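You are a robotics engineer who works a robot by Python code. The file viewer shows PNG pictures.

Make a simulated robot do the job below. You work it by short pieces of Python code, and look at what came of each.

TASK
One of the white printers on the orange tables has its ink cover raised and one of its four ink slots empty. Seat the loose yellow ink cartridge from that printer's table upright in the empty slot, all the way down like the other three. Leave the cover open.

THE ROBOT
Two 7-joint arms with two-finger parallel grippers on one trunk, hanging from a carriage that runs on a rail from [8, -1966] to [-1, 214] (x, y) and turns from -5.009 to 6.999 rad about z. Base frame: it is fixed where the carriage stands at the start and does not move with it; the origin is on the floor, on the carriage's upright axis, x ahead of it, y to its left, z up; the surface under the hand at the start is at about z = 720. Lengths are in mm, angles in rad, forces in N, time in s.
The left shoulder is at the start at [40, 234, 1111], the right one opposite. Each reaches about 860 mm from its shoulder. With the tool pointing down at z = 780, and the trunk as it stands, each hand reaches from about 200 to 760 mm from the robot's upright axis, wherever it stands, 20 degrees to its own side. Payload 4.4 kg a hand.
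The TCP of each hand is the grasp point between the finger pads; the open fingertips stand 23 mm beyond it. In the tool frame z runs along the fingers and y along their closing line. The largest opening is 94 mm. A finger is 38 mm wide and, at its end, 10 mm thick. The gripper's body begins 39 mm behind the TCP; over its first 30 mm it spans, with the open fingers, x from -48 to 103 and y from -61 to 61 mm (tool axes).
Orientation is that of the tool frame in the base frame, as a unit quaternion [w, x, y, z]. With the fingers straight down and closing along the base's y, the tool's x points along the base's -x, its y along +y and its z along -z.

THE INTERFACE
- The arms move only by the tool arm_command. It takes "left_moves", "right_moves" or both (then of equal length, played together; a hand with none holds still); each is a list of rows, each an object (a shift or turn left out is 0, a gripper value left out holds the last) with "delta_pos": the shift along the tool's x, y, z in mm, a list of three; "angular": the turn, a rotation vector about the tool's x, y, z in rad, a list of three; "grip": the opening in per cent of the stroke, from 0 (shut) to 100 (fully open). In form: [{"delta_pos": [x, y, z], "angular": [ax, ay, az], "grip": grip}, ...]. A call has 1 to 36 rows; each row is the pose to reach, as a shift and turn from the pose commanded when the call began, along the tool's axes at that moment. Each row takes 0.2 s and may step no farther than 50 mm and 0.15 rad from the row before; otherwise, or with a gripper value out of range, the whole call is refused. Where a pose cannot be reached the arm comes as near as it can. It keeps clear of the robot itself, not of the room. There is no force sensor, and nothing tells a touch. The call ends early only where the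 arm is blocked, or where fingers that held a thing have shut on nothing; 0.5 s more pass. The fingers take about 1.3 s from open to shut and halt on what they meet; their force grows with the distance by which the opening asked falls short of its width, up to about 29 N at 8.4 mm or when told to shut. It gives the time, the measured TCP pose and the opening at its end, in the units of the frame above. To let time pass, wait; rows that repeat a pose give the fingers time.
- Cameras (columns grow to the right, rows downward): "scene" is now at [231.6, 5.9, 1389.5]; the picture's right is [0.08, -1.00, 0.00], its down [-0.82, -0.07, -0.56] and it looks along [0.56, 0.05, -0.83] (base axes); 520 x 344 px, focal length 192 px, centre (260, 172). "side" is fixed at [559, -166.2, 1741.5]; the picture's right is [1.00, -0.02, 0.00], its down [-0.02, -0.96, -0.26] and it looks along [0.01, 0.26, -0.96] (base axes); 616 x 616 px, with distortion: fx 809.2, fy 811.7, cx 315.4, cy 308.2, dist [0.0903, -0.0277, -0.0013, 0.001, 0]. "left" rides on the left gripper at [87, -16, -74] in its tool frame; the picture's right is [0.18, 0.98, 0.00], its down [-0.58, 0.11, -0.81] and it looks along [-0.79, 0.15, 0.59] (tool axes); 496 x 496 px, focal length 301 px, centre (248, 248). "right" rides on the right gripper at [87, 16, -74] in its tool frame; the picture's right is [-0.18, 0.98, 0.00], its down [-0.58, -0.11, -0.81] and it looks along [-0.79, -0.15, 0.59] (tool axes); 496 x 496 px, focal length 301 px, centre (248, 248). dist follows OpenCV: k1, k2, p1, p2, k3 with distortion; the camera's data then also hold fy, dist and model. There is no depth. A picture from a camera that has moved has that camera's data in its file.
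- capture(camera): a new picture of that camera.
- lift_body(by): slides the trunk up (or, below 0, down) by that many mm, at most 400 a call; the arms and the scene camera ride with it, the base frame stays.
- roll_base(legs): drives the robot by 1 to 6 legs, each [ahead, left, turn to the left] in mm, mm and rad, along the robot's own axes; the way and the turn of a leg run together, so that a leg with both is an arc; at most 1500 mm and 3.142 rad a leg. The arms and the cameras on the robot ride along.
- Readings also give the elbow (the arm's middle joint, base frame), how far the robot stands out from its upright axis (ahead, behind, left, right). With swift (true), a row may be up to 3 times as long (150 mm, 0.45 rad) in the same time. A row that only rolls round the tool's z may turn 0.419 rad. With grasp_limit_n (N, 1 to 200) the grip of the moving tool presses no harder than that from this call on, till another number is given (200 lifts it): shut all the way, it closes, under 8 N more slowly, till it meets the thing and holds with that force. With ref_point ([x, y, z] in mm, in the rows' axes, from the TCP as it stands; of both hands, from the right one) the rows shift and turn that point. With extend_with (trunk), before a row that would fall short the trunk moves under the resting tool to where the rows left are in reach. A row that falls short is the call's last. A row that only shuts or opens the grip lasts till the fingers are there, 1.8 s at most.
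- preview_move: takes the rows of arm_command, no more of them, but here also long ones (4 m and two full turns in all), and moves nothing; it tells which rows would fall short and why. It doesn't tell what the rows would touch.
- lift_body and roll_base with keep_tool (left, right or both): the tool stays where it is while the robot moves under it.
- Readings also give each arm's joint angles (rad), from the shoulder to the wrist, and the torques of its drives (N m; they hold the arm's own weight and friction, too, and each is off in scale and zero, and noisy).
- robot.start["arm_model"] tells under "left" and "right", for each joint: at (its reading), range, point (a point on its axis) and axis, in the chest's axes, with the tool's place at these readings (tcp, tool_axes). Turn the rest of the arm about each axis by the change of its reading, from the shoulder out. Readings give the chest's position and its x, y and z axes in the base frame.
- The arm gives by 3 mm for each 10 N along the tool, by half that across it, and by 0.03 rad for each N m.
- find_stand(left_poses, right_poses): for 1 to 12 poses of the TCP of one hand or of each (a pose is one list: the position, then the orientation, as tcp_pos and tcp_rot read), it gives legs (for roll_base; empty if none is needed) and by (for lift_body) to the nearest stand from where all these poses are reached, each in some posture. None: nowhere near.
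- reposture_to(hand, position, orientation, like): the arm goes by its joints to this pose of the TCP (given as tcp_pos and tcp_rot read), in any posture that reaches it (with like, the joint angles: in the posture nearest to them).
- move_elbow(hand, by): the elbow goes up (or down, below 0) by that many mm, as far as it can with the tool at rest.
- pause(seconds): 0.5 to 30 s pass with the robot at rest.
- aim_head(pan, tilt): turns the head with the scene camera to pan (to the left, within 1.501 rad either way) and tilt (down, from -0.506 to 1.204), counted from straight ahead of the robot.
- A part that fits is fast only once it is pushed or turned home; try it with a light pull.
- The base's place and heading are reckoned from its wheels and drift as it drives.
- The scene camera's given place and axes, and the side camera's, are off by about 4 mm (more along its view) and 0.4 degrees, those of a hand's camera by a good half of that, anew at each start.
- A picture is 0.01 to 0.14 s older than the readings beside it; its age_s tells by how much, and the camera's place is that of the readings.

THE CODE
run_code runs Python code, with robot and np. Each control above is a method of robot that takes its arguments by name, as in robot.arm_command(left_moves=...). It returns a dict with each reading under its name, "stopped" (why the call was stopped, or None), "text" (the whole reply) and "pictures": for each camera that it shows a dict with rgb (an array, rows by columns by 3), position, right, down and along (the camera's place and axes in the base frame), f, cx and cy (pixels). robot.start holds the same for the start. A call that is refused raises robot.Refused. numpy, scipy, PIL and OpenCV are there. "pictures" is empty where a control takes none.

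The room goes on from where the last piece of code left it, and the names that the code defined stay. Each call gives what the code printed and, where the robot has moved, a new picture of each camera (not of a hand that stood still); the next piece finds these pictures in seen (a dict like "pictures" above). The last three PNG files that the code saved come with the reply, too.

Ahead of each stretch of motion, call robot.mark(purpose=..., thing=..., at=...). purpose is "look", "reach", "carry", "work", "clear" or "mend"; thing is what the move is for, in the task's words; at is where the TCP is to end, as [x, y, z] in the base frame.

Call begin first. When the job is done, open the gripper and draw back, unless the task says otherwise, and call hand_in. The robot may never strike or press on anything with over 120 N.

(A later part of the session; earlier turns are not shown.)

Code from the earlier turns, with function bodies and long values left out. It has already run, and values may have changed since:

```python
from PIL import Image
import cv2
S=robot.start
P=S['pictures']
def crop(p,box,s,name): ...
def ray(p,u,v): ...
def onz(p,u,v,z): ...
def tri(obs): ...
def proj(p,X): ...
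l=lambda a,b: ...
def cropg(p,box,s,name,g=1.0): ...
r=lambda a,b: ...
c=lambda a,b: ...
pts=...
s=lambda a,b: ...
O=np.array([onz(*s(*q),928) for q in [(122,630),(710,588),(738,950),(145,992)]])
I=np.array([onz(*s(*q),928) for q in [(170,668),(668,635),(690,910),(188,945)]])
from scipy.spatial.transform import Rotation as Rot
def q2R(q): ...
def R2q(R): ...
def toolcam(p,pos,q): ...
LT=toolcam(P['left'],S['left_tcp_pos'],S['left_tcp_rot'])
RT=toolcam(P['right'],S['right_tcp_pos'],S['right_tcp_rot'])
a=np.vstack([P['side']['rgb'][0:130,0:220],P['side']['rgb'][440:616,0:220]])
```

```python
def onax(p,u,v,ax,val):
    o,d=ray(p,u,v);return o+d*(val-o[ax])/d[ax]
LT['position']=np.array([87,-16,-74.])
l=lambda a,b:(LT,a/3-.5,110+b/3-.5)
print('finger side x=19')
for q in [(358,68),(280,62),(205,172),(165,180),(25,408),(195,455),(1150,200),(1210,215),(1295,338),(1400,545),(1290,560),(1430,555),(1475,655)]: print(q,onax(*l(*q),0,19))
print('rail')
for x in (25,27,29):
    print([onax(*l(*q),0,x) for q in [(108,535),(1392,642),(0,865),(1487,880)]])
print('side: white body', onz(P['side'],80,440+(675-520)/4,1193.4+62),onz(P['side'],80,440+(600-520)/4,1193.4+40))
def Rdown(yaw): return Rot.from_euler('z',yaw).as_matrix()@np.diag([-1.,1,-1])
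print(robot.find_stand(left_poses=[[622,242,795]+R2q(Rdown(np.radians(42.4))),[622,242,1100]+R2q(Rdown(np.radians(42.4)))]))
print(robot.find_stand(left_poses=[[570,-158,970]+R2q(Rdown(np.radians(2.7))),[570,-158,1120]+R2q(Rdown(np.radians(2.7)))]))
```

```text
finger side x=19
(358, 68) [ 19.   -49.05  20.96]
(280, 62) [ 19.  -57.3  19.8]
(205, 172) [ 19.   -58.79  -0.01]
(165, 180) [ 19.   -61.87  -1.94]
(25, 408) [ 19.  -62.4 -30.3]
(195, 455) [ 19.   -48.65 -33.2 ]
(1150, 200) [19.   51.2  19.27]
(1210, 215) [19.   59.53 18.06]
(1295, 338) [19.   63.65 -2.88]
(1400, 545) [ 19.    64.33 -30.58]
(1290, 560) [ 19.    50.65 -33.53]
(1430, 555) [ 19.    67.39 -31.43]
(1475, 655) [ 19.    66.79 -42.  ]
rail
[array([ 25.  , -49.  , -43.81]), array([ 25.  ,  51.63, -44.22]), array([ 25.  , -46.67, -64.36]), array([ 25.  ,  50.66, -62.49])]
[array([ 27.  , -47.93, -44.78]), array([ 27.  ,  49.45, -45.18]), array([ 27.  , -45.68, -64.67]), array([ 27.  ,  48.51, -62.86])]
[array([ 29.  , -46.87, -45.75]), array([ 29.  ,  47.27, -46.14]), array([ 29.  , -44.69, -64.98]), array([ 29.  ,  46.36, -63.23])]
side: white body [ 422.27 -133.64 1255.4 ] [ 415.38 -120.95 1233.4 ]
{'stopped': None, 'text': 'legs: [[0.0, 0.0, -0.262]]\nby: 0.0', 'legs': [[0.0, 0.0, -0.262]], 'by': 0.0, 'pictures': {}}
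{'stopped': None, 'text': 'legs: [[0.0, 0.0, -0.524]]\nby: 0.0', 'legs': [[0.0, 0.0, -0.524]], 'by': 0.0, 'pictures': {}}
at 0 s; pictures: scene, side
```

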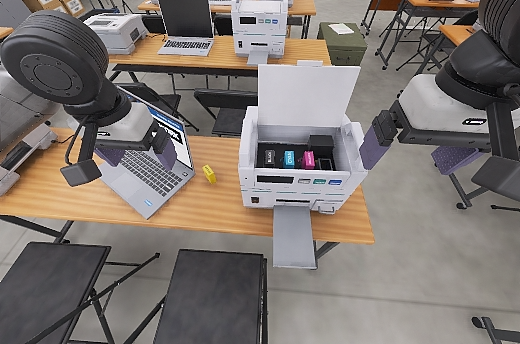

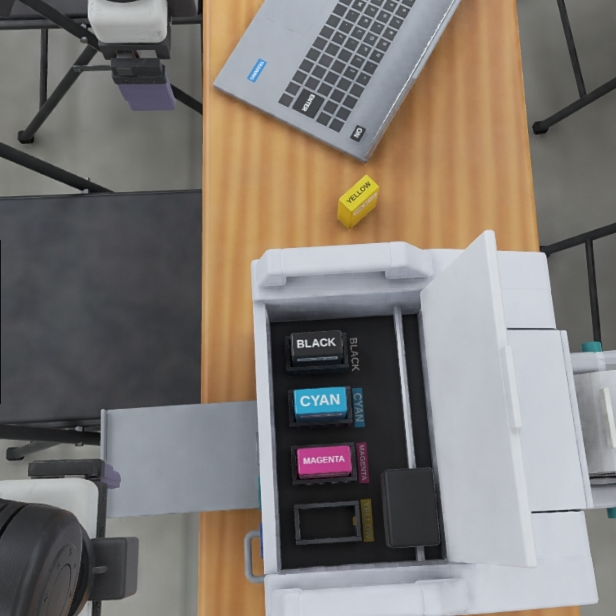

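```python
cmd={'p':np.array(S['left_tcp_pos'],float),'R':q2R(S['left_tcp_rot'])}
def rows_of(poses,grips=None):
    out=[]
    for i,(p,R) in enumerate(poses):
        r={'delta_pos':[float(x) for x in cmd['R'].T@(np.array(p,float)-cmd['p'])],'angular':[float(x) for x in Rot.from_matrix(cmd['R'].T@R).as_rotvec()]}
        if grips is not None and grips[i] is not None: r['grip']=float(grips[i])
        out.append(r)
    return out
Rp=Rdown(np.radians(42.4));Rs=Rdown(np.radians(2.7))
way=[([605,228,900],Rp),([622,242,850],Rp),([622,242,797],Rp),([610,232,900],Rp),([570,200,1110],Rdown(.3)),([570,0,1110],Rs),([570,-158,1080],Rs),([570,-158,970],Rs)]
print(robot.preview_move(left_moves=rows_of(way))['text'])
print(robot.preview_move(left_moves=rows_of(way[:3]))['text'])
cropg(P['side'],(340,0,480,170),6,'a.png',1)
print(proj(P['side'],[687.6,290,968]))
```

```text
every row is in reach
every row is in reach
[427.28  81.95]
at 0 s; pictures: scene, side, a.png
```

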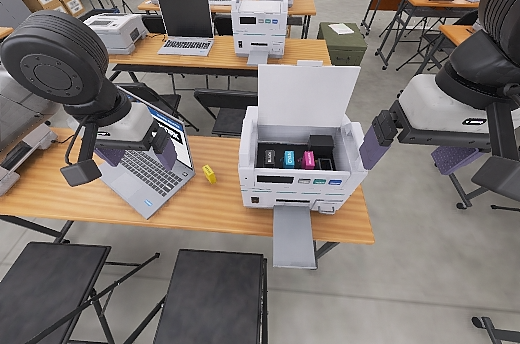

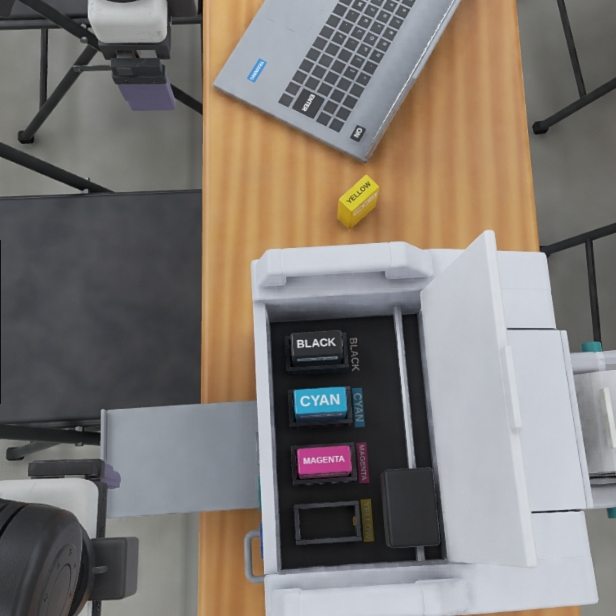

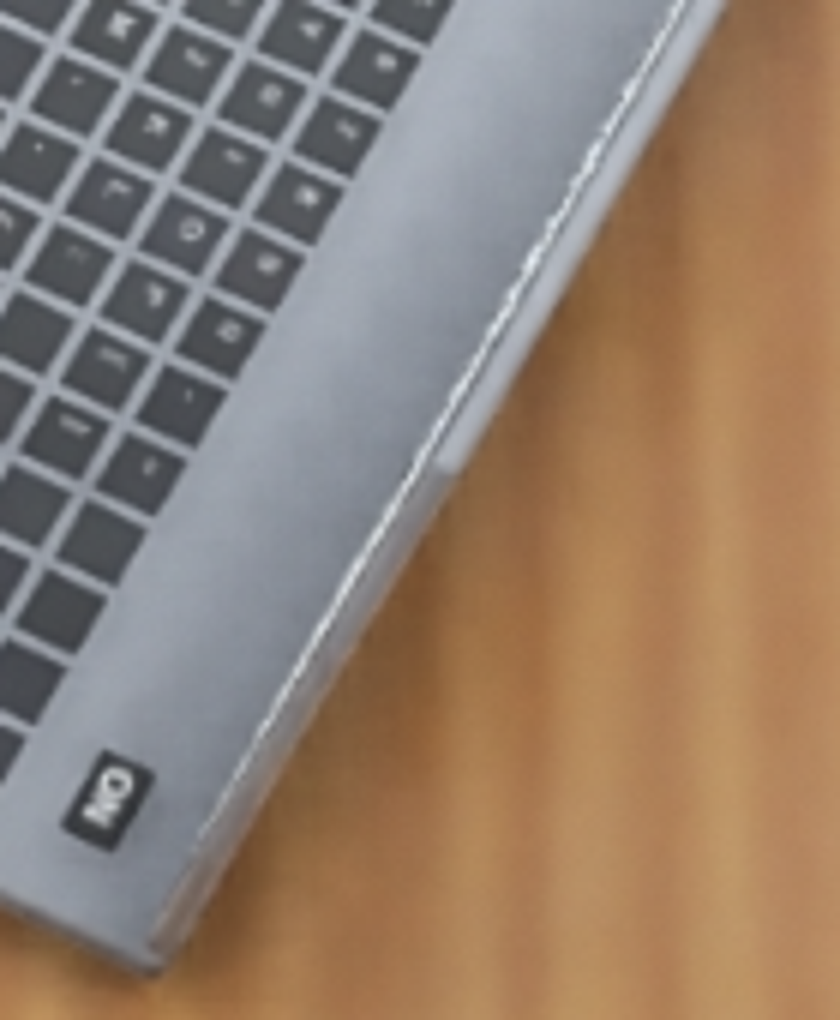

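```python
X,e=tri([(P['side'],412.5,77.5),(P['left'],246.5,263.5)]);print(X,e)
c0=np.array([622.3,242.1]);u=np.array([np.cos(.74),np.sin(.74)]);v=np.array([-u[1],u[0]])
H=np.array([638,312,741.5])
for t in (0,.4,.6,1):
    q=H+t*(X-H);print(q,(q[:2]-c0)@u,(q[:2]-c0)@v)
# wrist drum size from the side picture (right hand)
for q in [(82,540),(75,510),(40,505),(88,570)]:
    print(q,onz(P['side'],*q,1355)-np.array(S['right_tcp_pos']),onz(P['side'],*q,1315)-np.array(S['right_tcp_pos']))
for q in [(138,540),(137,592),(126,540),(124,598)]:
    print(q,onz(P['side'],*q,1193+60)-np.array(S['right_tcp_pos']),onz(P['side'],*q,1193+85)-np.array(S['right_tcp_pos']))
```

```text
[670.3  287.85 979.29] [0.9, 0.9]
[638.  312.  741.5] 58.726681394861906 41.032632042636294
[650.92 302.34 836.62] 61.7552910335801 25.187127464545593
[657.38 297.51 884.18] 63.26959585293911 17.26437517550032
[670.3  287.85 979.29] 66.2982054916573 1.4188705974096214
(82, 540) [ 42.92  15.72 161.6 ] [ 31.94  15.6  121.6 ]
(75, 510) [ 38.91  28.91 161.6 ] [ 27.51  30.15 121.6 ]
(40, 505) [ 22.92  31.63 161.6 ] [  9.87  33.16 121.6 ]
(88, 570) [ 46.43   2.83 161.6 ] [ 35.82   1.37 121.6 ]
(138, 540) [46.82 14.4  59.6 ] [52.05 14.53 84.6 ]
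(137, 592) [ 47.52 -13.42  59.6 ] [ 52.72 -11.87  84.6 ]
(126, 540) [39.96 14.61 59.6 ] [45.54 14.73 84.6 ]
(124, 598) [ 40.4  -16.33  59.6 ] [ 45.96 -14.63  84.6 ]
at 0 s; pictures: none, as the robot has not moved
```

```python
def cropc(p,box,s,name,lo,hi):
    a=p['rgb'] if isinstance(p,dict) else p
    a=(255*np.clip((a.astype(float)-lo)/(hi-lo),0,1)).astype(np.uint8);crop(a,box,s,name)
sides=[robot.capture(camera='side')['pictures']['side'] for _ in range(4)]
SD=dict(sides[0]);SD['rgb']=np.mean([q['rgb'] for q in sides],0).astype(np.uint8)
cropc(SD,(255,545,485,616),6,'a.png',110,230)
cropc(SD,(245,230,445,320),7,'b.png',110,230)
cropc(P['right'],(205,135,295,275),8,'c.png',100,220)
```

```text
at 0 s; pictures: a.png, b.png, c.png
```

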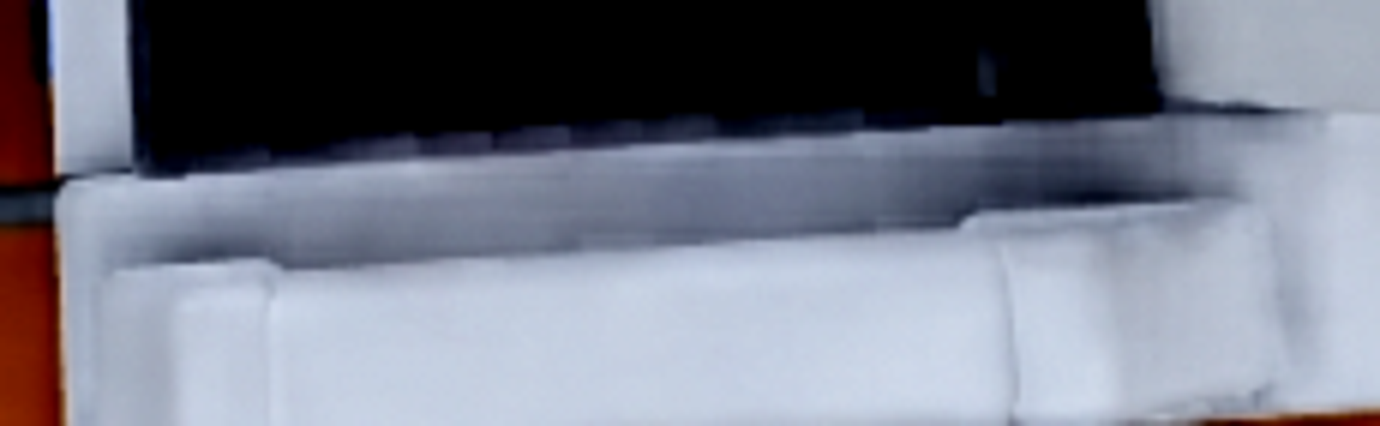

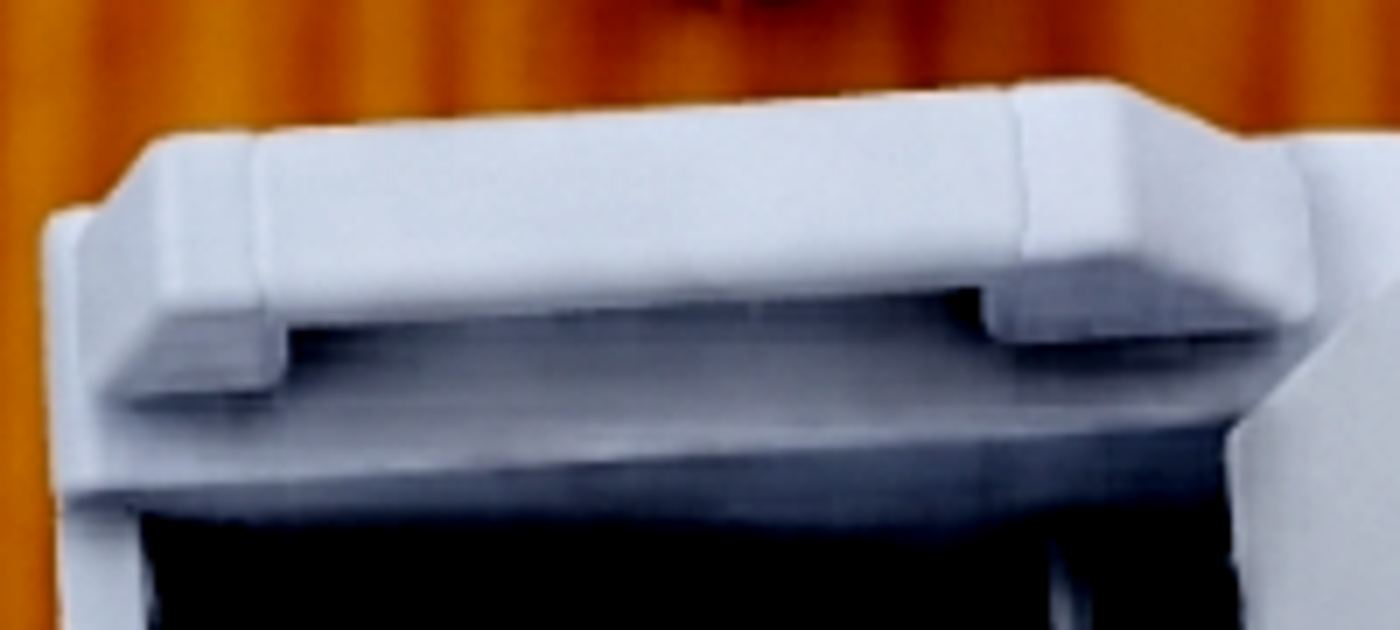

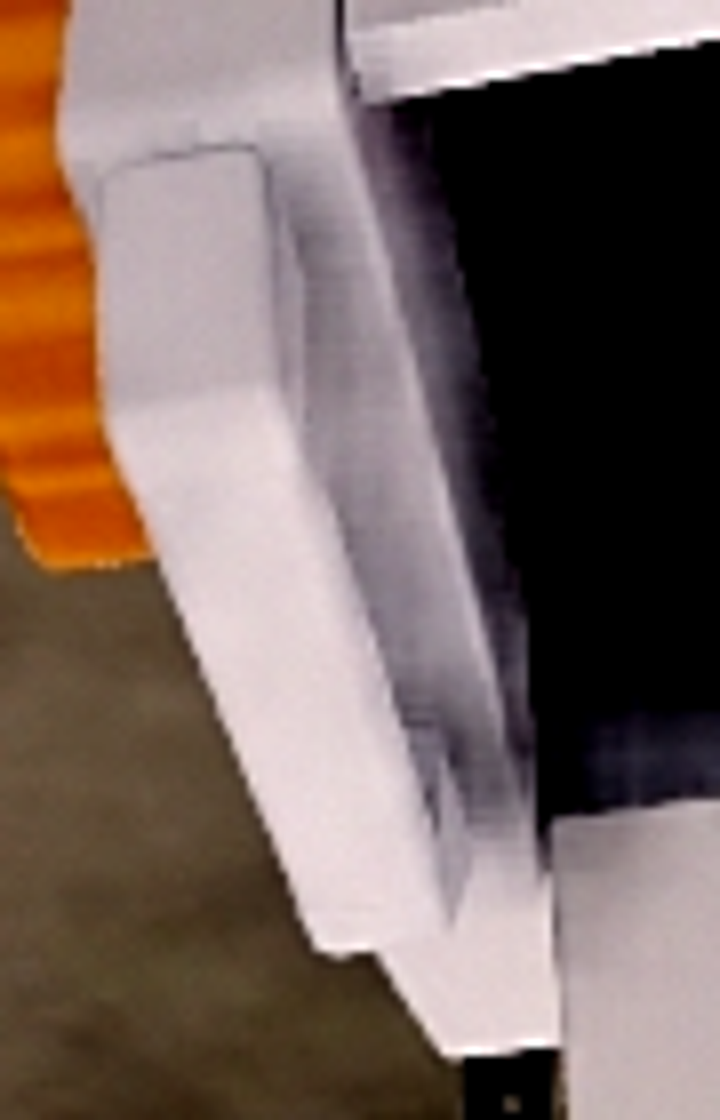

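```python
s=lambda a,b:(P['side'],255+a/6-.5,545+b/6-.5)
r=lambda a,b:(P['right'],205+a/8-.5,135+b/8-.5)
print(tri([s(172,292),r(268,382)]),tri([s(1110,232),r(440,935)]),tri([s(105,272),r(262,147)]))
us=np.array([np.cos(.047),np.sin(.047),0]);vs=np.array([-us[1],us[0],0]);C=np.array([570.5,-158.6,0])
for q in [(300,270),(600,251),(950,230)]:
    X=onz(*s(*q),1018);print(X,(X-C)@us,(X-C)@vs)
for q in [(240,261),(1000,212)]:
    X=onz(*s(*q),992);print(X,(X-C)@us,(X-C)@vs)
for q in [(300,166),(900,128)]:
    X=onz(*s(*q),988);print('wall',X,(X-C)@us,(X-C)@vs)
```

```text
(array([ 530.91, -216.07, 1024.65]), [1.2, 1.2]) (array([ 661.33, -212.14, 1022.48]), [2.4, 2.4]) (array([ 519.87, -215.37,  989.79]), [1.0, 1.0])
[ 548.76 -212.92 1018.  ] -24.27152421010088 -53.24285196387675
[ 590.81 -211.3  1018.  ] 17.809560474865194 -53.59898068794065
[ 639.89 -209.4  1018.  ] 66.92904263761127 -54.0018657899359
[ 539.71 -213.2   992.  ] -33.32049622033294 -53.09319647834123
[ 650.19 -208.63  992.  ] 77.24981334035745 -53.715061801310455
wall [ 548.59 -200.7   988.  ] -23.865846933645695 -41.024233154990505
wall [ 636.76 -197.14  988.  ] 64.37832354882974 -41.60994585464617
at 0 s; pictures: none, as the robot has not moved
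```

```python
from scipy.spatial.transform import Slerp
from scipy.special import comb
TILT=np.radians(10)
def Rt(yaw,tilt=TILT): return Rdown(yaw)@Rot.from_euler('y',-tilt).as_matrix()
def path(ctrl,R1,n,rs=(0,1)):
    ctrl=np.array([cmd['p']]+[np.array(c,float) for c in ctrl]);m=len(ctrl)-1
    t=np.linspace(0,1,400);B=np.array([comb(m,k)*t**k*(1-t)**(m-k) for k in range(m+1)]).T@ctrl
    L=np.r_[0,np.cumsum(np.linalg.norm(np.diff(B,axis=0),axis=1))]+t*1e-6
    sl=Slerp([0,1],Rot.from_matrix([cmd['R'],R1]));out=[]
    for i in range(1,n+1):
        a=i/n;e=.3*a+.7*(3*a*a-2*a**3)
        p=np.array([np.interp(e*L[-1],L,B[:,k]) for k in range(3)])
        out.append((p,sl(float(np.clip((e-rs[0])/(rs[1]-rs[0]),0,1))).as_matrix()))
    return out
log=[]
def go(poses,grips=None,**kw):
    res=robot.arm_command(left_moves=rows_of(poses,grips),**kw)
    cmd['p']=np.array(poses[-1][0],float);cmd['R']=poses[-1][1]
    log.append(res);print(res['text']);print('stopped',res['stopped'])
    print('err',np.array(res['left_tcp_pos'])-cmd['p'],np.degrees(Rot.from_matrix(q2R(res['left_tcp_rot'])@cmd['R'].T).as_rotvec()))
    return res
yawc=np.radians(42.4)
pre=np.array([616,236,850.])
ps=path([[560,232,1020],pre],Rt(yawc),11,(0,.85))
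gr=list(np.linspace(96,58,11))
pv=robot.preview_move(left_moves=rows_of(ps,gr))['text'];print(pv)
if 'every row' in pv:
    robot.mark(purpose='reach',thing='yellow ink cartridge',at=[620,240,798])
    A=go(ps,gr)
```

```text
every row is in reach
t: 2.7
left_tcp_pos: [616.2, 235.3, 852.4]
left_tcp_rot: [0.082, -0.36, 0.929, 0.032]
left_gripper_width: 53.9
left_joint angles: [1.396, 0.639, -1.574, 1.456, 1.267, -1.45, 1.583]
left_joint torques: [22.48, 0.35, 7.84, 0.54, -0.26, -0.03, 0.02]
left_elbow: [354.5, 432.3, 1053.2]
right_tcp_pos: [409.9, -183.1, 1193.4]
right_tcp_rot: [0.0, 0.0, 1.0, 0.0]
right_gripper_width: 93.9
right_joint angles: [1.85, 0.723, -1.173, 1.95, -1.124, 2.011, -1.77]
right_joint torques: [14.75, -1.56, 9.15, -2.6, 0.17, 0.05, 0.17]
right_elbow: [327.2, -459.6, 1206.1]
left joints allow a turn about the tool's z of: [4.538, -1.396]
trunk travel left (down, up): [-248.0, 522.0]
robot x, y, heading: [0.3, -2.8, -0.001]
stands out: [664.0, 94.0, 504.0, 537.0]
chest position: [0.3, 0.1, 1109.7]
chest axes: [[1.0, 0.0, 0.0], [0.0, 1.0, 0.0], [0.0, 0.0, 1.0]]
head pan, tilt: [0.082, 0.976]
stopped None
err [ 0.2 -0.7  2.4] [ 0.08 -0.06 -0.03]
at 3 s; pictures: scene, left, side
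```

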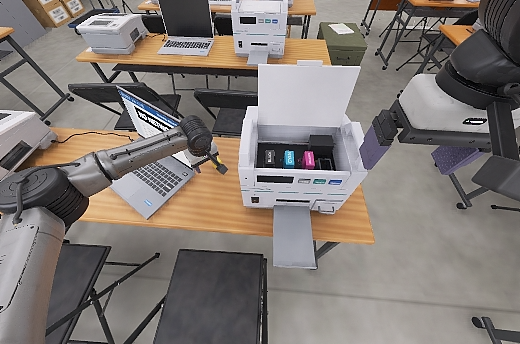

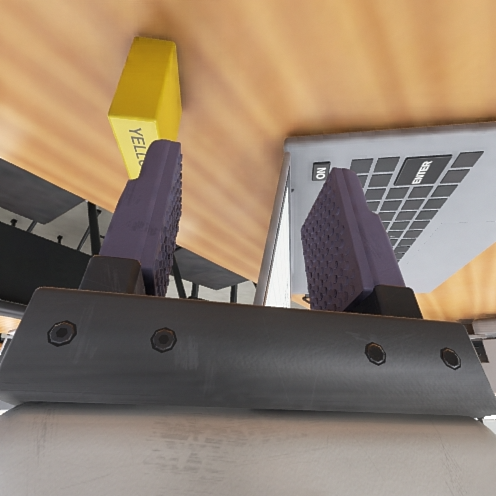

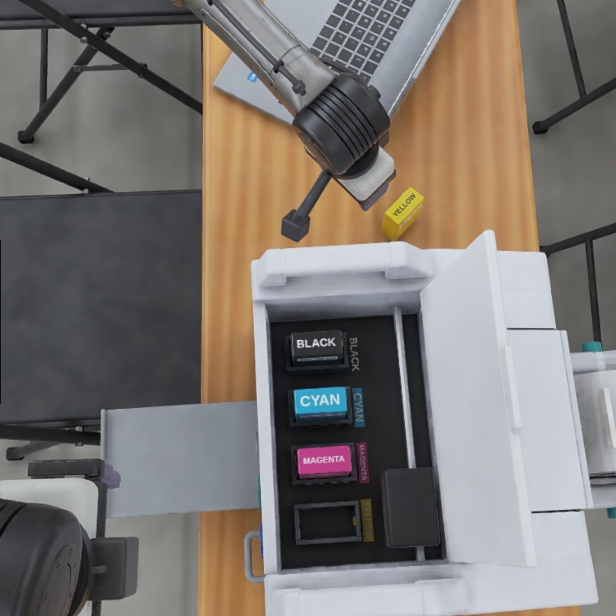

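```python
L1=robot.capture(camera='left')['pictures']['left'];S1=robot.capture(camera='side')['pictures']['side']
print({k:v for k,v in L1.items() if k!='rgb'})
print(toolcam(L1,A['left_tcp_pos'],A['left_tcp_rot'])['position'], A['pictures'].keys())
crop(S1,(365,175,445,255),10,'a.png');crop(L1,(85,25,205,190),7,'b.png')
d=np.abs(S1['rgb'].astype(int)-P['side']['rgb']).sum(2).clip(0,255).astype(np.uint8);Image.fromarray(d).save('c.png')
```

```text
{'position': array([555.1, 158. , 909.7]), 'right': array([-0.8 ,  0.61, -0.03]), 'down': array([0.25, 0.37, 0.89]), 'along': array([ 0.55,  0.7 , -0.45]), 'f': 300.7, 'cx': 248.0, 'cy': 248.0, 'age_s': 0.03}
[ 85.68 -15.92 -73.47] dict_keys([])
at 3 s; pictures: a.png, b.png, c.png
```

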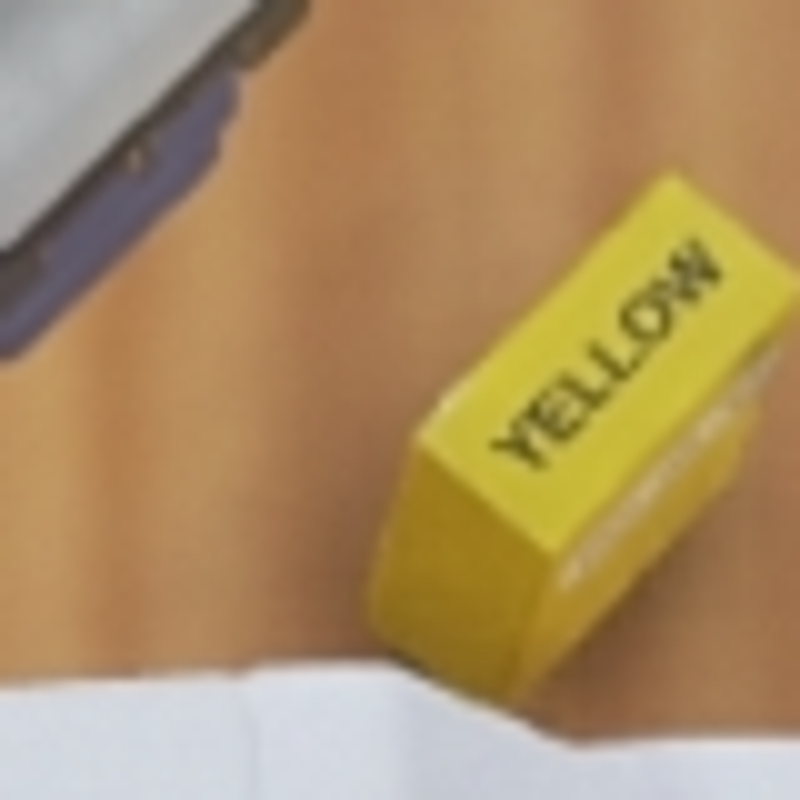

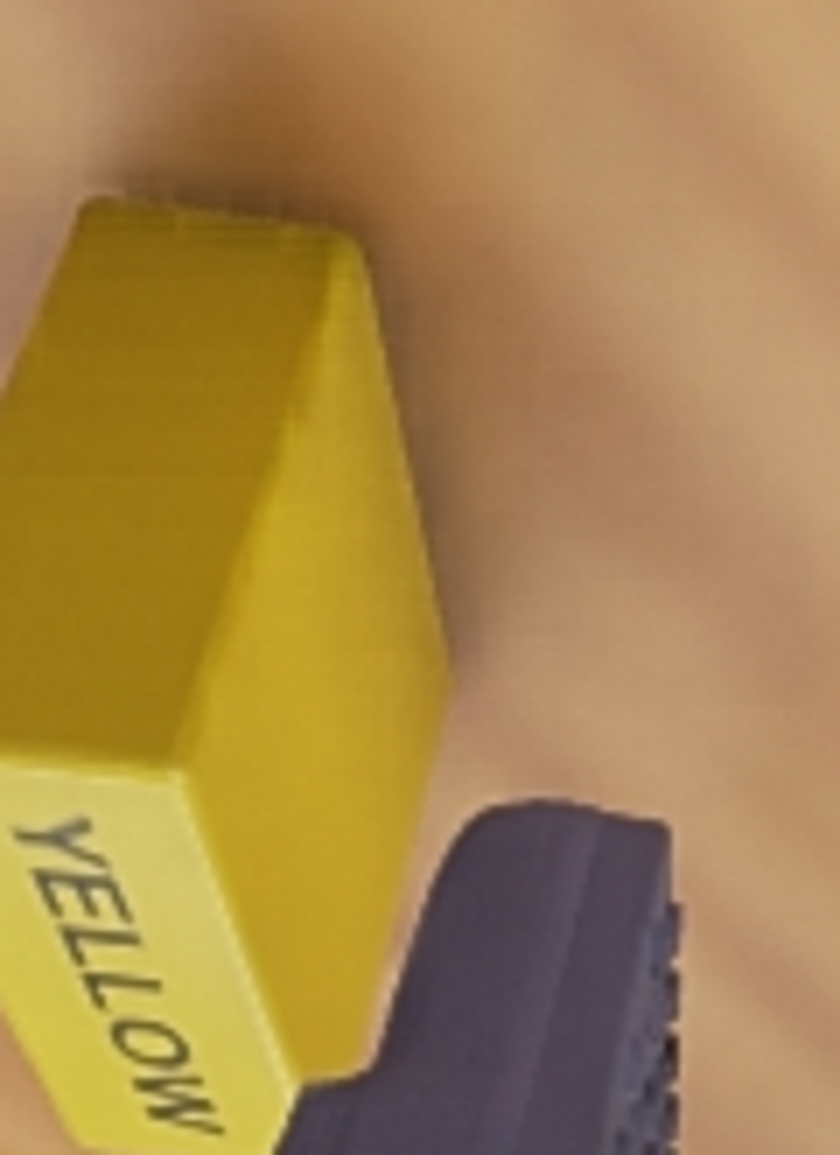

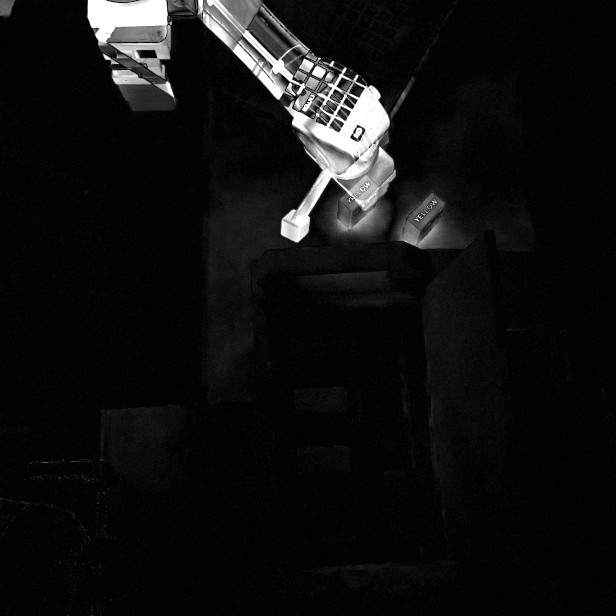

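```python
import time
def ycent(p,box=(330,120,540,260)):
    a=p['rgb'][box[1]:box[3],box[0]:box[2]].astype(int)
    m=(a[...,1]>170)&(a[...,2]<100)&(a[...,0]-a[...,1]<25)
    y,x=np.nonzero(m);return round(x.mean()+box[0],2),round(y.mean()+box[1],2),len(x)
print(ycent(P['side']),ycent(S1))
for i in range(5):
    q=robot.capture(camera='side');print(q.get('t'),q['text'][:60],ycent(q['pictures']['side']));time.sleep(.4)
S1=q['pictures']['side'];L1=robot.capture(camera='left')['pictures']['left']
Image.fromarray(S1['rgb']).save('a.png');Image.fromarray(L1['rgb']).save('b.png')
```

```text
(np.float64(358.22), np.float64(193.07), 529) (np.float64(425.56), np.float64(210.77), 518)
None taken (np.float64(425.61), np.float64(210.81), 519)
None taken (np.float64(425.57), np.float64(210.8), 519)
None taken (np.float64(425.57), np.float64(210.8), 517)
None taken (np.float64(425.57), np.float64(210.82), 517)
None taken (np.float64(425.49), np.float64(210.83), 518)
at 3 s; pictures: a.png, b.png
```

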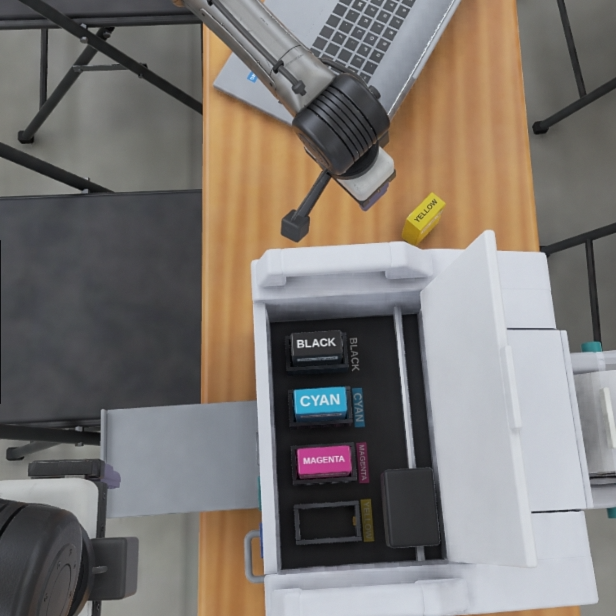

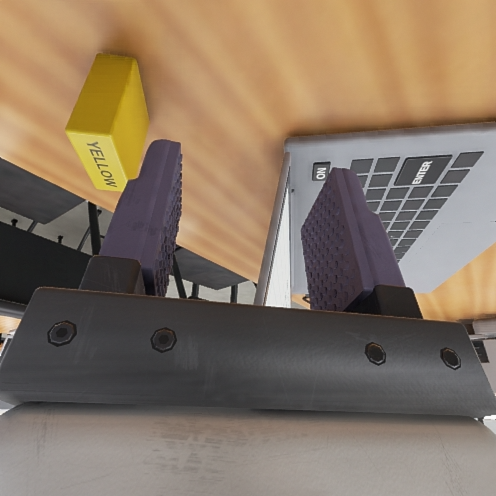

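```python
crop(S1,(385,180,465,260),10,'a.png');crop(L1,(50,45,170,200),7,'b.png');crop(L1,(230,110,350,320),5,'c.png')
```

```text
at 3 s; pictures: a.png, b.png, c.png
```

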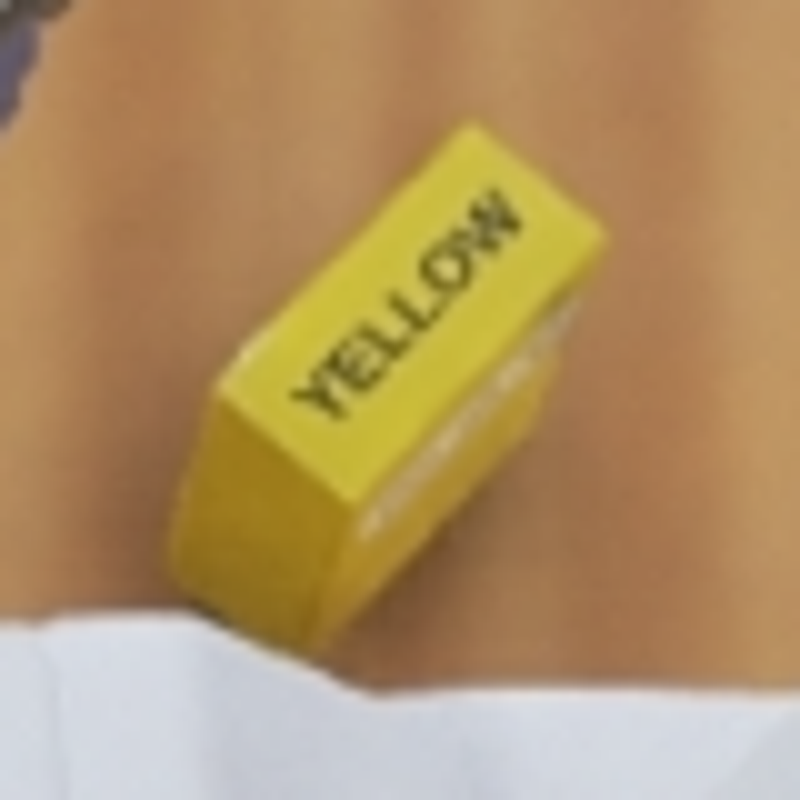

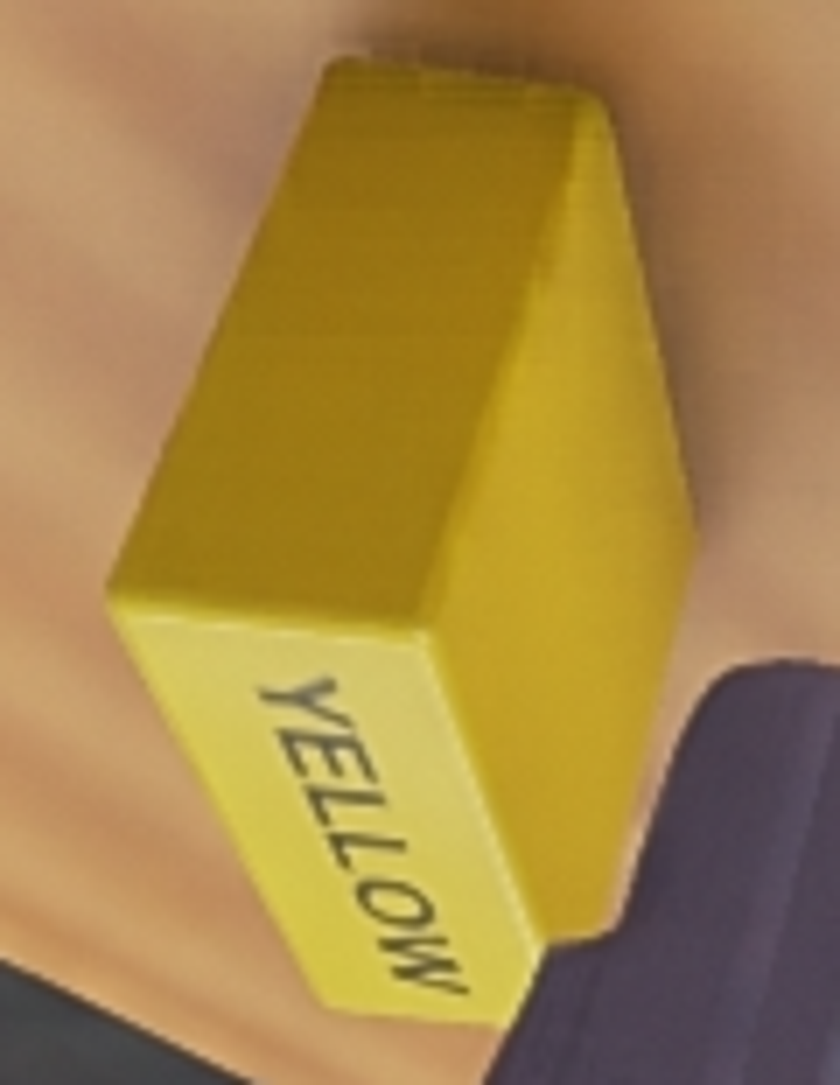

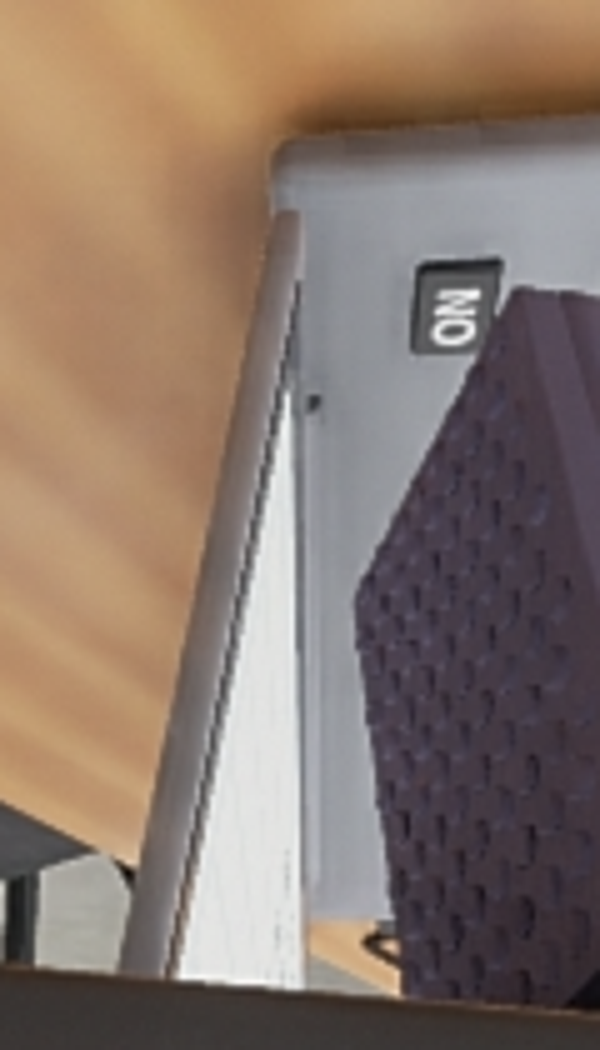

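```python
s=lambda a,b:(S1,385+a/10-.5,180+b/10-.5)
l=lambda a,b:(L1,50+a/7-.5,45+b/7-.5)
pts={'Ytop':(s(213,388),l(425,625)),'Ybot':(s(352,507),l(102,595)),'Wbot':(s(612,235),l(325,1012)),'floorYtop':(s(166,570),l(600,88))}
for k,o in pts.items(): print(k,*tri(o))
from scipy.optimize import least_squares
def box(x,sg):
    cx,cy,zt,yaw,Ln,W,Hh=x;u=np.array([np.cos(yaw),np.sin(yaw),0]);v=np.array([-u[1],u[0],0])
    return np.array([cx,cy,zt])+sg[0]*Ln/2*u+sg[1]*W/2*v-np.array([0,0,Hh*sg[2]])
obs=[((-1,1,0),s(213,388)),((-1,-1,0),s(352,507)),((1,-1,0),s(612,235)),((1,1,0),s(472,117)),((-1,1,1),s(166,570)),
((-1,1,0),l(425,625)),((-1,-1,0),l(102,595)),((1,-1,0),l(325,1012)),((-1,1,1),l(600,88)),((-1,-1,1),l(330,50)),((1,1,1),l(700,535))]
def f(x):
    return np.concatenate([proj(o[0],box(x[:7],sg)+(np.r_[x[7:9],0] if o[0] is S1 else 0))-o[1:] for sg,o in obs]+[x[7:9]/6])
rr=least_squares(f,[700,220,793,.8,50,24,65,0,0]);print(rr.x,np.degrees(rr.x[3]),np.abs(rr.fun).max())
CB=rr.x[:7]
print('laptop corner',tri([(L1,230+272/5,110+195/5),(P['left'],264,139)]))
# forearm radius from the side picture
M=S['arm_model']['left']
def fk(q,chest=np.array([.3,.1,1109.7]),Rc=np.eye(3)):
    T=np.eye(4);pts=[]
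    for i in range(7):
        a=np.array(M['axis'][i]);p=np.array(M['point'][i]);pts.append((T@np.r_[p,1])[:3])
        R=Rot.from_rotvec(a/np.linalg.norm(a)*(q[i]-M['at'][i])).as_matrix();D=np.eye(4);D[:3,:3]=R;D[:3,3]=p-R@p;T=T@D
    return Rc@(T@np.r_[M['tcp'],1])[:3]+chest,Rc@T[:3,:3]@np.array(M['tool_axes']).T,np.array(pts)@Rc.T+chest
p,R,J=fk(A['left_joint angles']);print(p,J)
```

```text
Ytop [679.77 203.2  793.63] [2.2, 2.2]
Ybot [696.07 187.54 793.72] [1.7, 1.7]
Wbot [730.91 222.86 792.79] [2.0, 2.0]
floorYtop [680.08 202.97 730.24] [1.9, 1.9]
[708.05 212.05 790.2    0.81  48.86  22.82  65.66  -2.11   4.49] 46.15071286358517 0.7486165756684553
laptop corner (array([643.64, 313.17, 732.93]), [0.5, 0.5])
[617.13 235.85 850.92] [[  40.3   161.5  1109.7 ]
 [  40.3   234.5  1109.7 ]
 [ 129.11  301.4  1094.01]
 [ 354.67  432.71 1054.15]
 [ 447.39  378.16 1037.48]
 [ 596.37  216.75 1010.45]
 [ 603.42  223.23  956.29]]
at 3 s; pictures: none, as the robot has not moved
```

```python
LT1=toolcam(L1,A['left_tcp_pos'],A['left_tcp_rot']);print(LT['right'],LT['down'],LT['along'],LT1['right'],LT1['down'],LT1['along'])
def sh(dy):
    d=dict(LT);d['position']=LT['position']+[0,dy,0];return d
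print(tri([(sh(20.1),118.8,132.2),(LT,179.9,141.9)]))
print(tri([(sh(-20.1),382.8,176.2),(LT,332.5,166.9)]))
print(tri([(sh(-20.1),340.5,233.5),(LT,300.7,228.9)]))
# forearm width
for q in [(262,3),(228,42),(318,58),(285,100)]: print(onz(S1,*q,1025))
yawc=CB[3]
for tl in (10,0):
  R=Rt(yawc,np.radians(tl));g=np.array([705.5,210.5,796]);w=g-162*R[:,2]
  sho=np.array([40.3,234.5,1109.7]);a=np.linalg.norm(J[3]-J[1]);b=np.linalg.norm(J[5]-J[3]);D=np.linalg.norm(w-sho)
  x=(a*a-b*b+D*D)/(2*D);h=np.sqrt(a*a-x*x);e=sho+(w-sho)/D*x+h*np.array([0.03,1,0])
  K=np.array([672,288,979]);t=np.clip((K-e)@(w-e)/b**2,0,1)
  print(tl,w,D,a+b,e,np.linalg.norm(e+t*(w-e)-K))
print(robot.preview_move(left_moves=rows_of([([703,208,845],Rt(yawc)),([705.5,210.5,796],Rt(yawc)),([690,200,880],Rt(yawc)),([590,200,1120],Rt(yawc-.1))]))['text'])
print(onz(S1,540,252,990),onz(S1,440,249,990))
```

```text
[ 0.18  0.98 -0.  ] [-0.58  0.11 -0.81] [-0.79  0.15  0.59] [ 0.18  0.98 -0.  ] [-0.58  0.11 -0.8 ] [-0.79  0.15  0.59]
(array([ 21.93, -27.52,  16.8 ]), [0.0, 0.0])
(array([23.07, 27.27, 14.1 ]), [0.3, 0.3])
(array([-15.97,  28.8 ,  17.56]), [0.1, 0.1])
[ 516.19  347.81 1025.  ]
[ 482.04  304.71 1025.  ]
[ 571.29  285.34 1025.  ]
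[ 537.96  240.38 1025.  ]
10 [686.01 190.21 955.54] 665.3351097387302 702.8255274831563 [ 391.51  323.58 1026.66] 84.35404184729896
0 [705.5 210.5 958. ] 682.7004687269521 702.8255274831563 [ 399.83  304.9  1028.28] 64.76146119383219
every row is in reach
[783.16  90.26 990.  ] [686.68  95.77 990.  ]
at 3 s; pictures: scene, side
```

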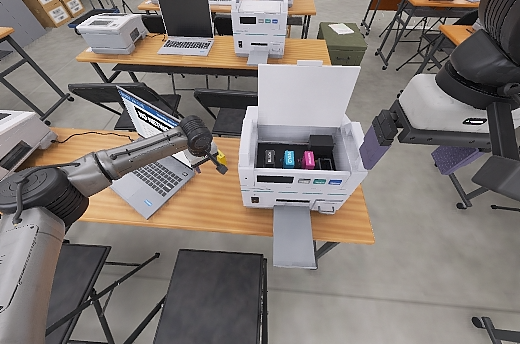

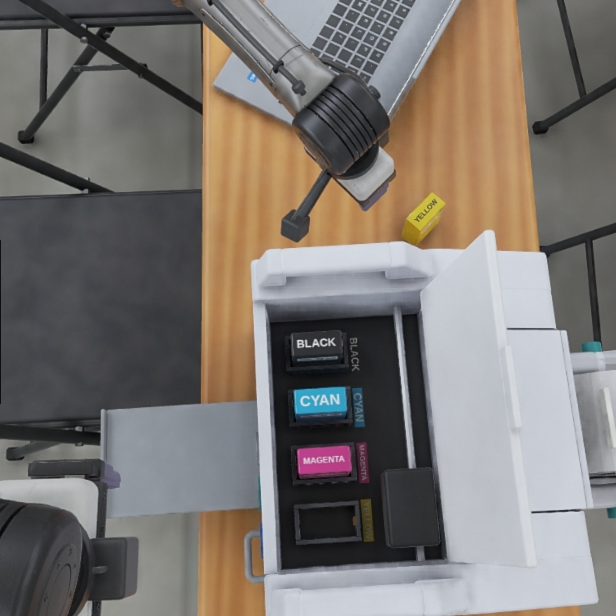

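```python
cropg(S1,(265,60,425,270),5,'a.png',.7)
cropg(P['left'],(0,0,180,300),4,'b.png',1)
```

```text
at 3 s; pictures: a.png, b.png
```

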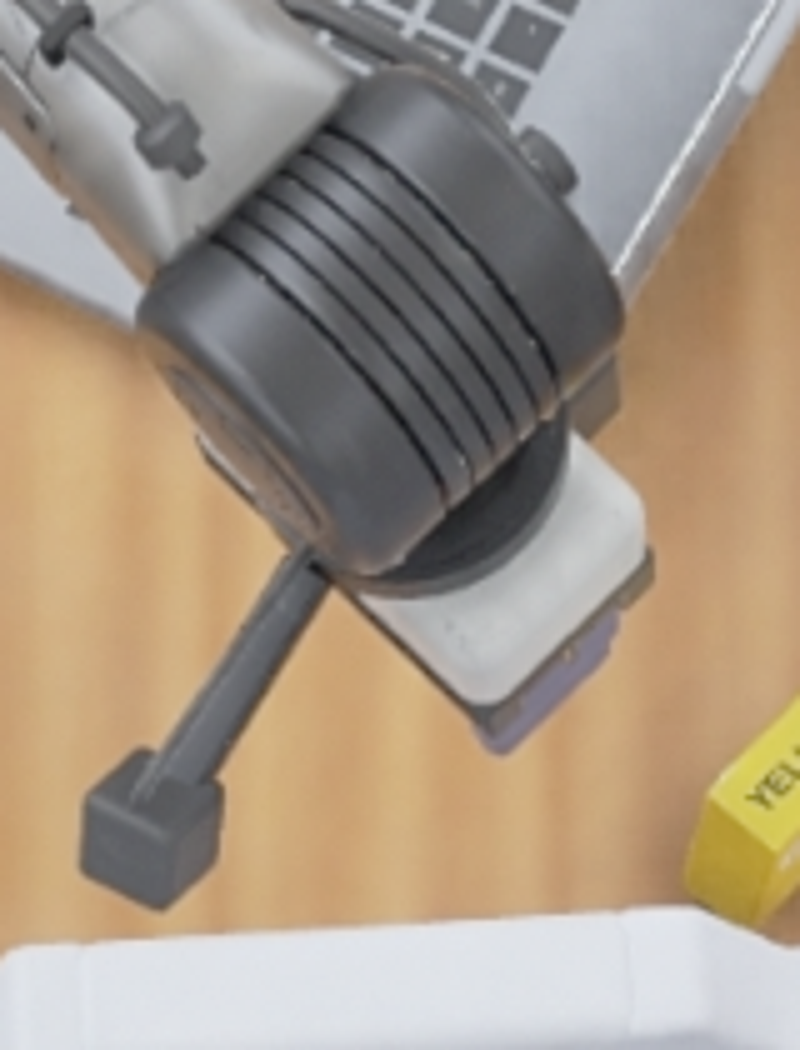

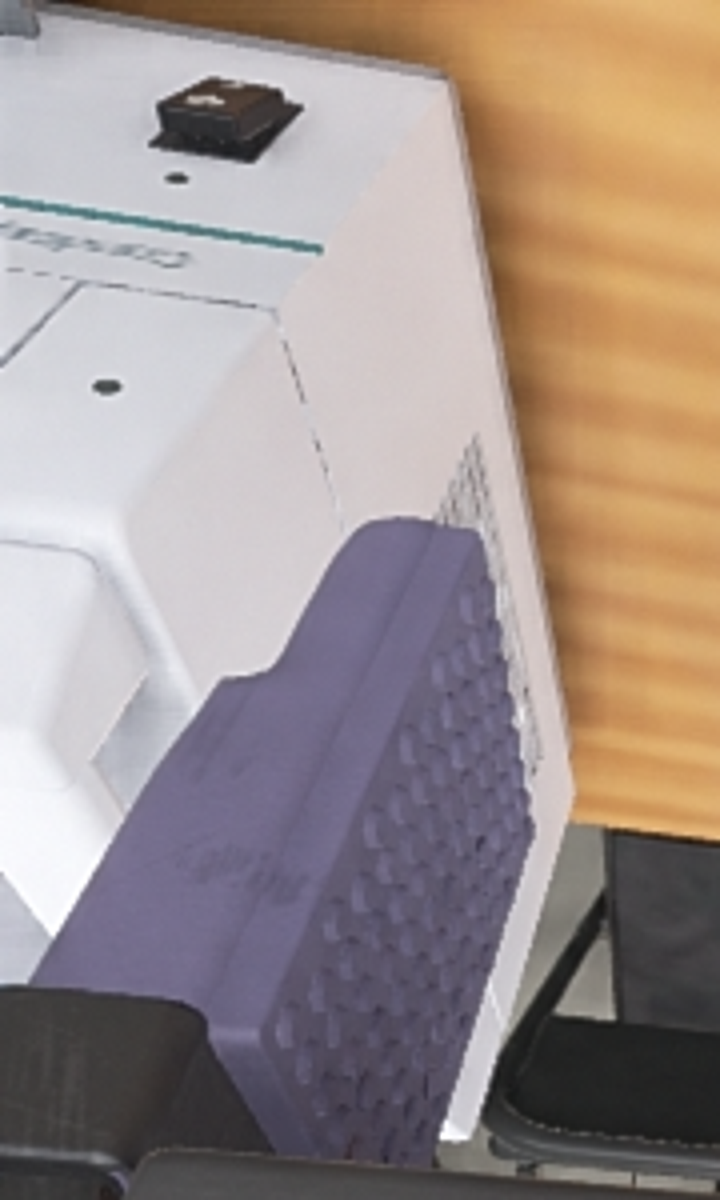

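```python
print('printer side',onz(P['left'],113,19,726),onz(P['left'],142.5,190,726),onz(P['left'],33,131,988),onz(S1,251.5,260,988))
for z in (900,910,920): print(onz(S1,265+160/5-.5,60+912/5-.5,z),onz(S1,265+152/5-.5,60+830/5-.5,z))
print(proj(S1,L1['position']),proj(S1,J[5]))
for q in [(140,320),(405,68),(625,320),(370,572),(575,170)]:
    X=onz(S1,265+q[0]/5-.5,60+q[1]/5-.5,1011);print('drum',X-J[5],np.linalg.norm(X-J[5]))
cube=np.array([LT['position']+a*11*LT['right']+b*11*LT['down']+c*LT['along'] for a in(-1,1) for b in(-1,1) for c in(-2,-24)])
for tl in (10,6,3,0):
    R=Rt(yawc,np.radians(tl));W=cube@R.T+[708,212.5,796];print(tl,W[W[:,1].argmin()])
W=cube@q2R(A['left_tcp_rot']).T+A['left_tcp_pos'];print(W[W[:,1].argmin()],proj(S1,W[W[:,1].argmin()]))
```

```text
printer side [511.6  81.2 726. ] [812.37  91.31 726.  ] [504.1   89.55 988.  ] [501.88  89.28 988.  ]
[544.79 138.99 900.  ] [543.32 158.18 900.  ]
[544.95 135.36 910.  ] [543.5  154.33 910.  ]
[545.12 131.74 920.  ] [543.69 150.47 920.  ]
[305.43 222.24] [344.75 128.12]
drum [-51.71   5.84   0.55] 52.03854365626153
drum [ 2.48 59.91  0.55] 59.959973405542264
drum [44.43  3.57  0.55] 44.573888903417576
drum [ -7.58 -48.89   0.55] 49.47888870297322
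drum [35.8  36.5   0.55] 51.13189150382761
10 [645.9  102.29 854.93]
6 [648.96 105.47 863.33]
3 [651.51 108.13 869.42]
0 [654.28 111.02 875.31]
[546.91 129.35 911.11] [298.35 246.78]
at 3 s; pictures: none, as the robot has not moved
```

```python
TILT=np.radians(4)
ps=path([[650,213,852],[690,212,850],[707,212,836]],Rt(yawc,TILT),6,(0,.8))
pv=robot.preview_move(left_moves=rows_of(ps))['text'];print(pv)
if 'every row' in pv:
    robot.mark(purpose='reach',thing='yellow ink cartridge',at=[707,212,795])
    A=go(ps)
```

```text
every row is in reach
t: 4.7
left_tcp_pos: [705.8, 211.4, 836.3]
left_tcp_rot: [0.031, -0.39, 0.92, 0.013]
left_gripper_width: 53.9
left_joint angles: [1.377, 0.325, -1.499, 0.803, 1.365, -1.429, 1.292]
left_joint torques: [26.32, 0.23, 4.98, 0.58, -0.16, 0.01, 0.06]
left_elbow: [398.2, 326.1, 1042.4]
right_tcp_pos: [410.0, -183.0, 1193.4]
right_tcp_rot: [0.0, 0.0, 1.0, 0.0]
right_gripper_width: 93.9
right_joint angles: [1.85, 0.723, -1.173, 1.95, -1.124, 2.011, -1.77]
right_joint torques: [14.83, -1.79, 10.12, -1.97, 0.21, -0.1, 0.2]
right_elbow: [327.2, -459.6, 1206.1]
left joints allow a turn about the tool's z of: [4.189, -1.745]
trunk travel left (down, up): [-248.0, 522.0]
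robot x, y, heading: [0.3, -2.8, -0.001]
stands out: [758.0, 94.0, 395.0, 537.0]
chest position: [0.3, 0.2, 1109.7]
chest axes: [[1.0, 0.0, 0.0], [0.0, 1.0, 0.0001], [0.0, -0.0001, 1.0]]
head pan, tilt: [0.082, 0.976]
stopped None
err [-1.2 -0.6  0.3] [-0.12  0.09 -0.21]
at 5 s; pictures: scene, left, side
```

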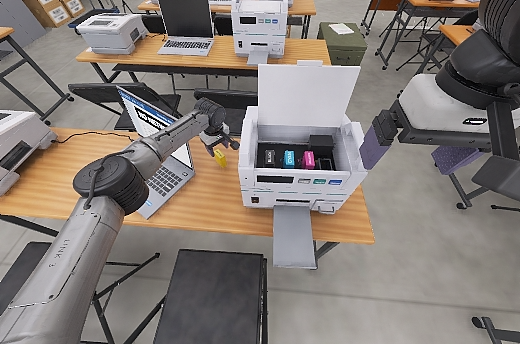

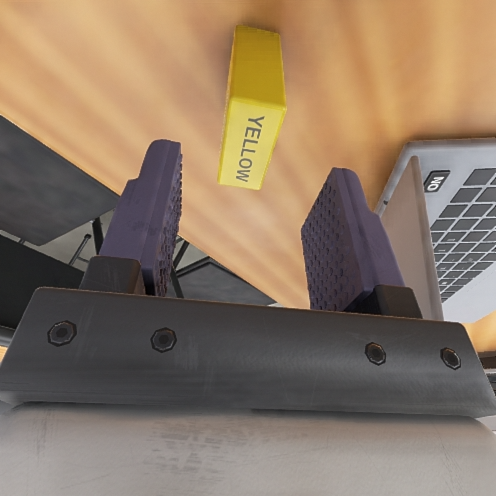

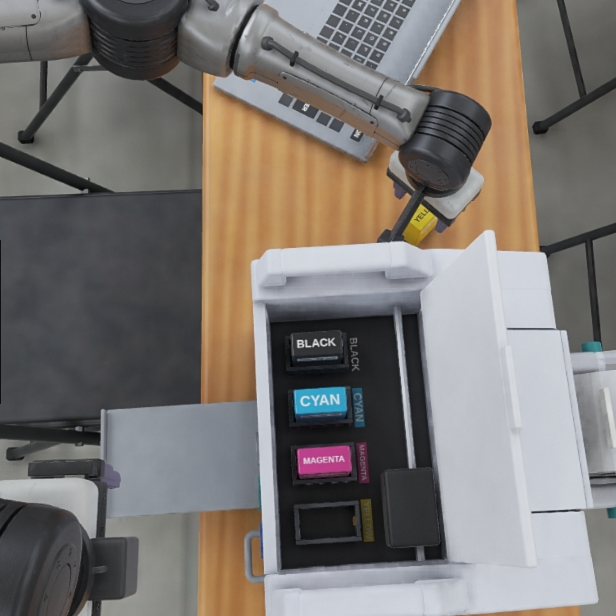

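```python
L2=robot.capture(camera='left')['pictures']['left']
def overlay(p,box_,s,name,polys,g=1.):
    a=(255*(p['rgb']/255.)**g).astype(np.uint8)
    im=Image.fromarray(a).crop(box_);im=np.array(im.resize((im.width*s,im.height*s),Image.BICUBIC))
    for pts,col in polys:
        q=np.array([(proj(p,X)+.5-box_[:2])*s for X in pts]);cv2.polylines(im,[np.round(q).astype(np.int32)],True,col,1,cv2.LINE_AA)
    Image.fromarray(im).save(name)
SG=[(-1,1),(-1,-1),(1,-1),(1,1)]
overlay(L2,(195,15,315,205),6,'a.png',[([box(CB,a+(k,)) for a in SG],(255,0,0)) for k in(0,1)])
print(toolcam(L2,A['left_tcp_pos'],A['left_tcp_rot'])['position'])
```

```text
[ 86.58 -17.18 -74.18]
at 5 s; pictures: a.png
```

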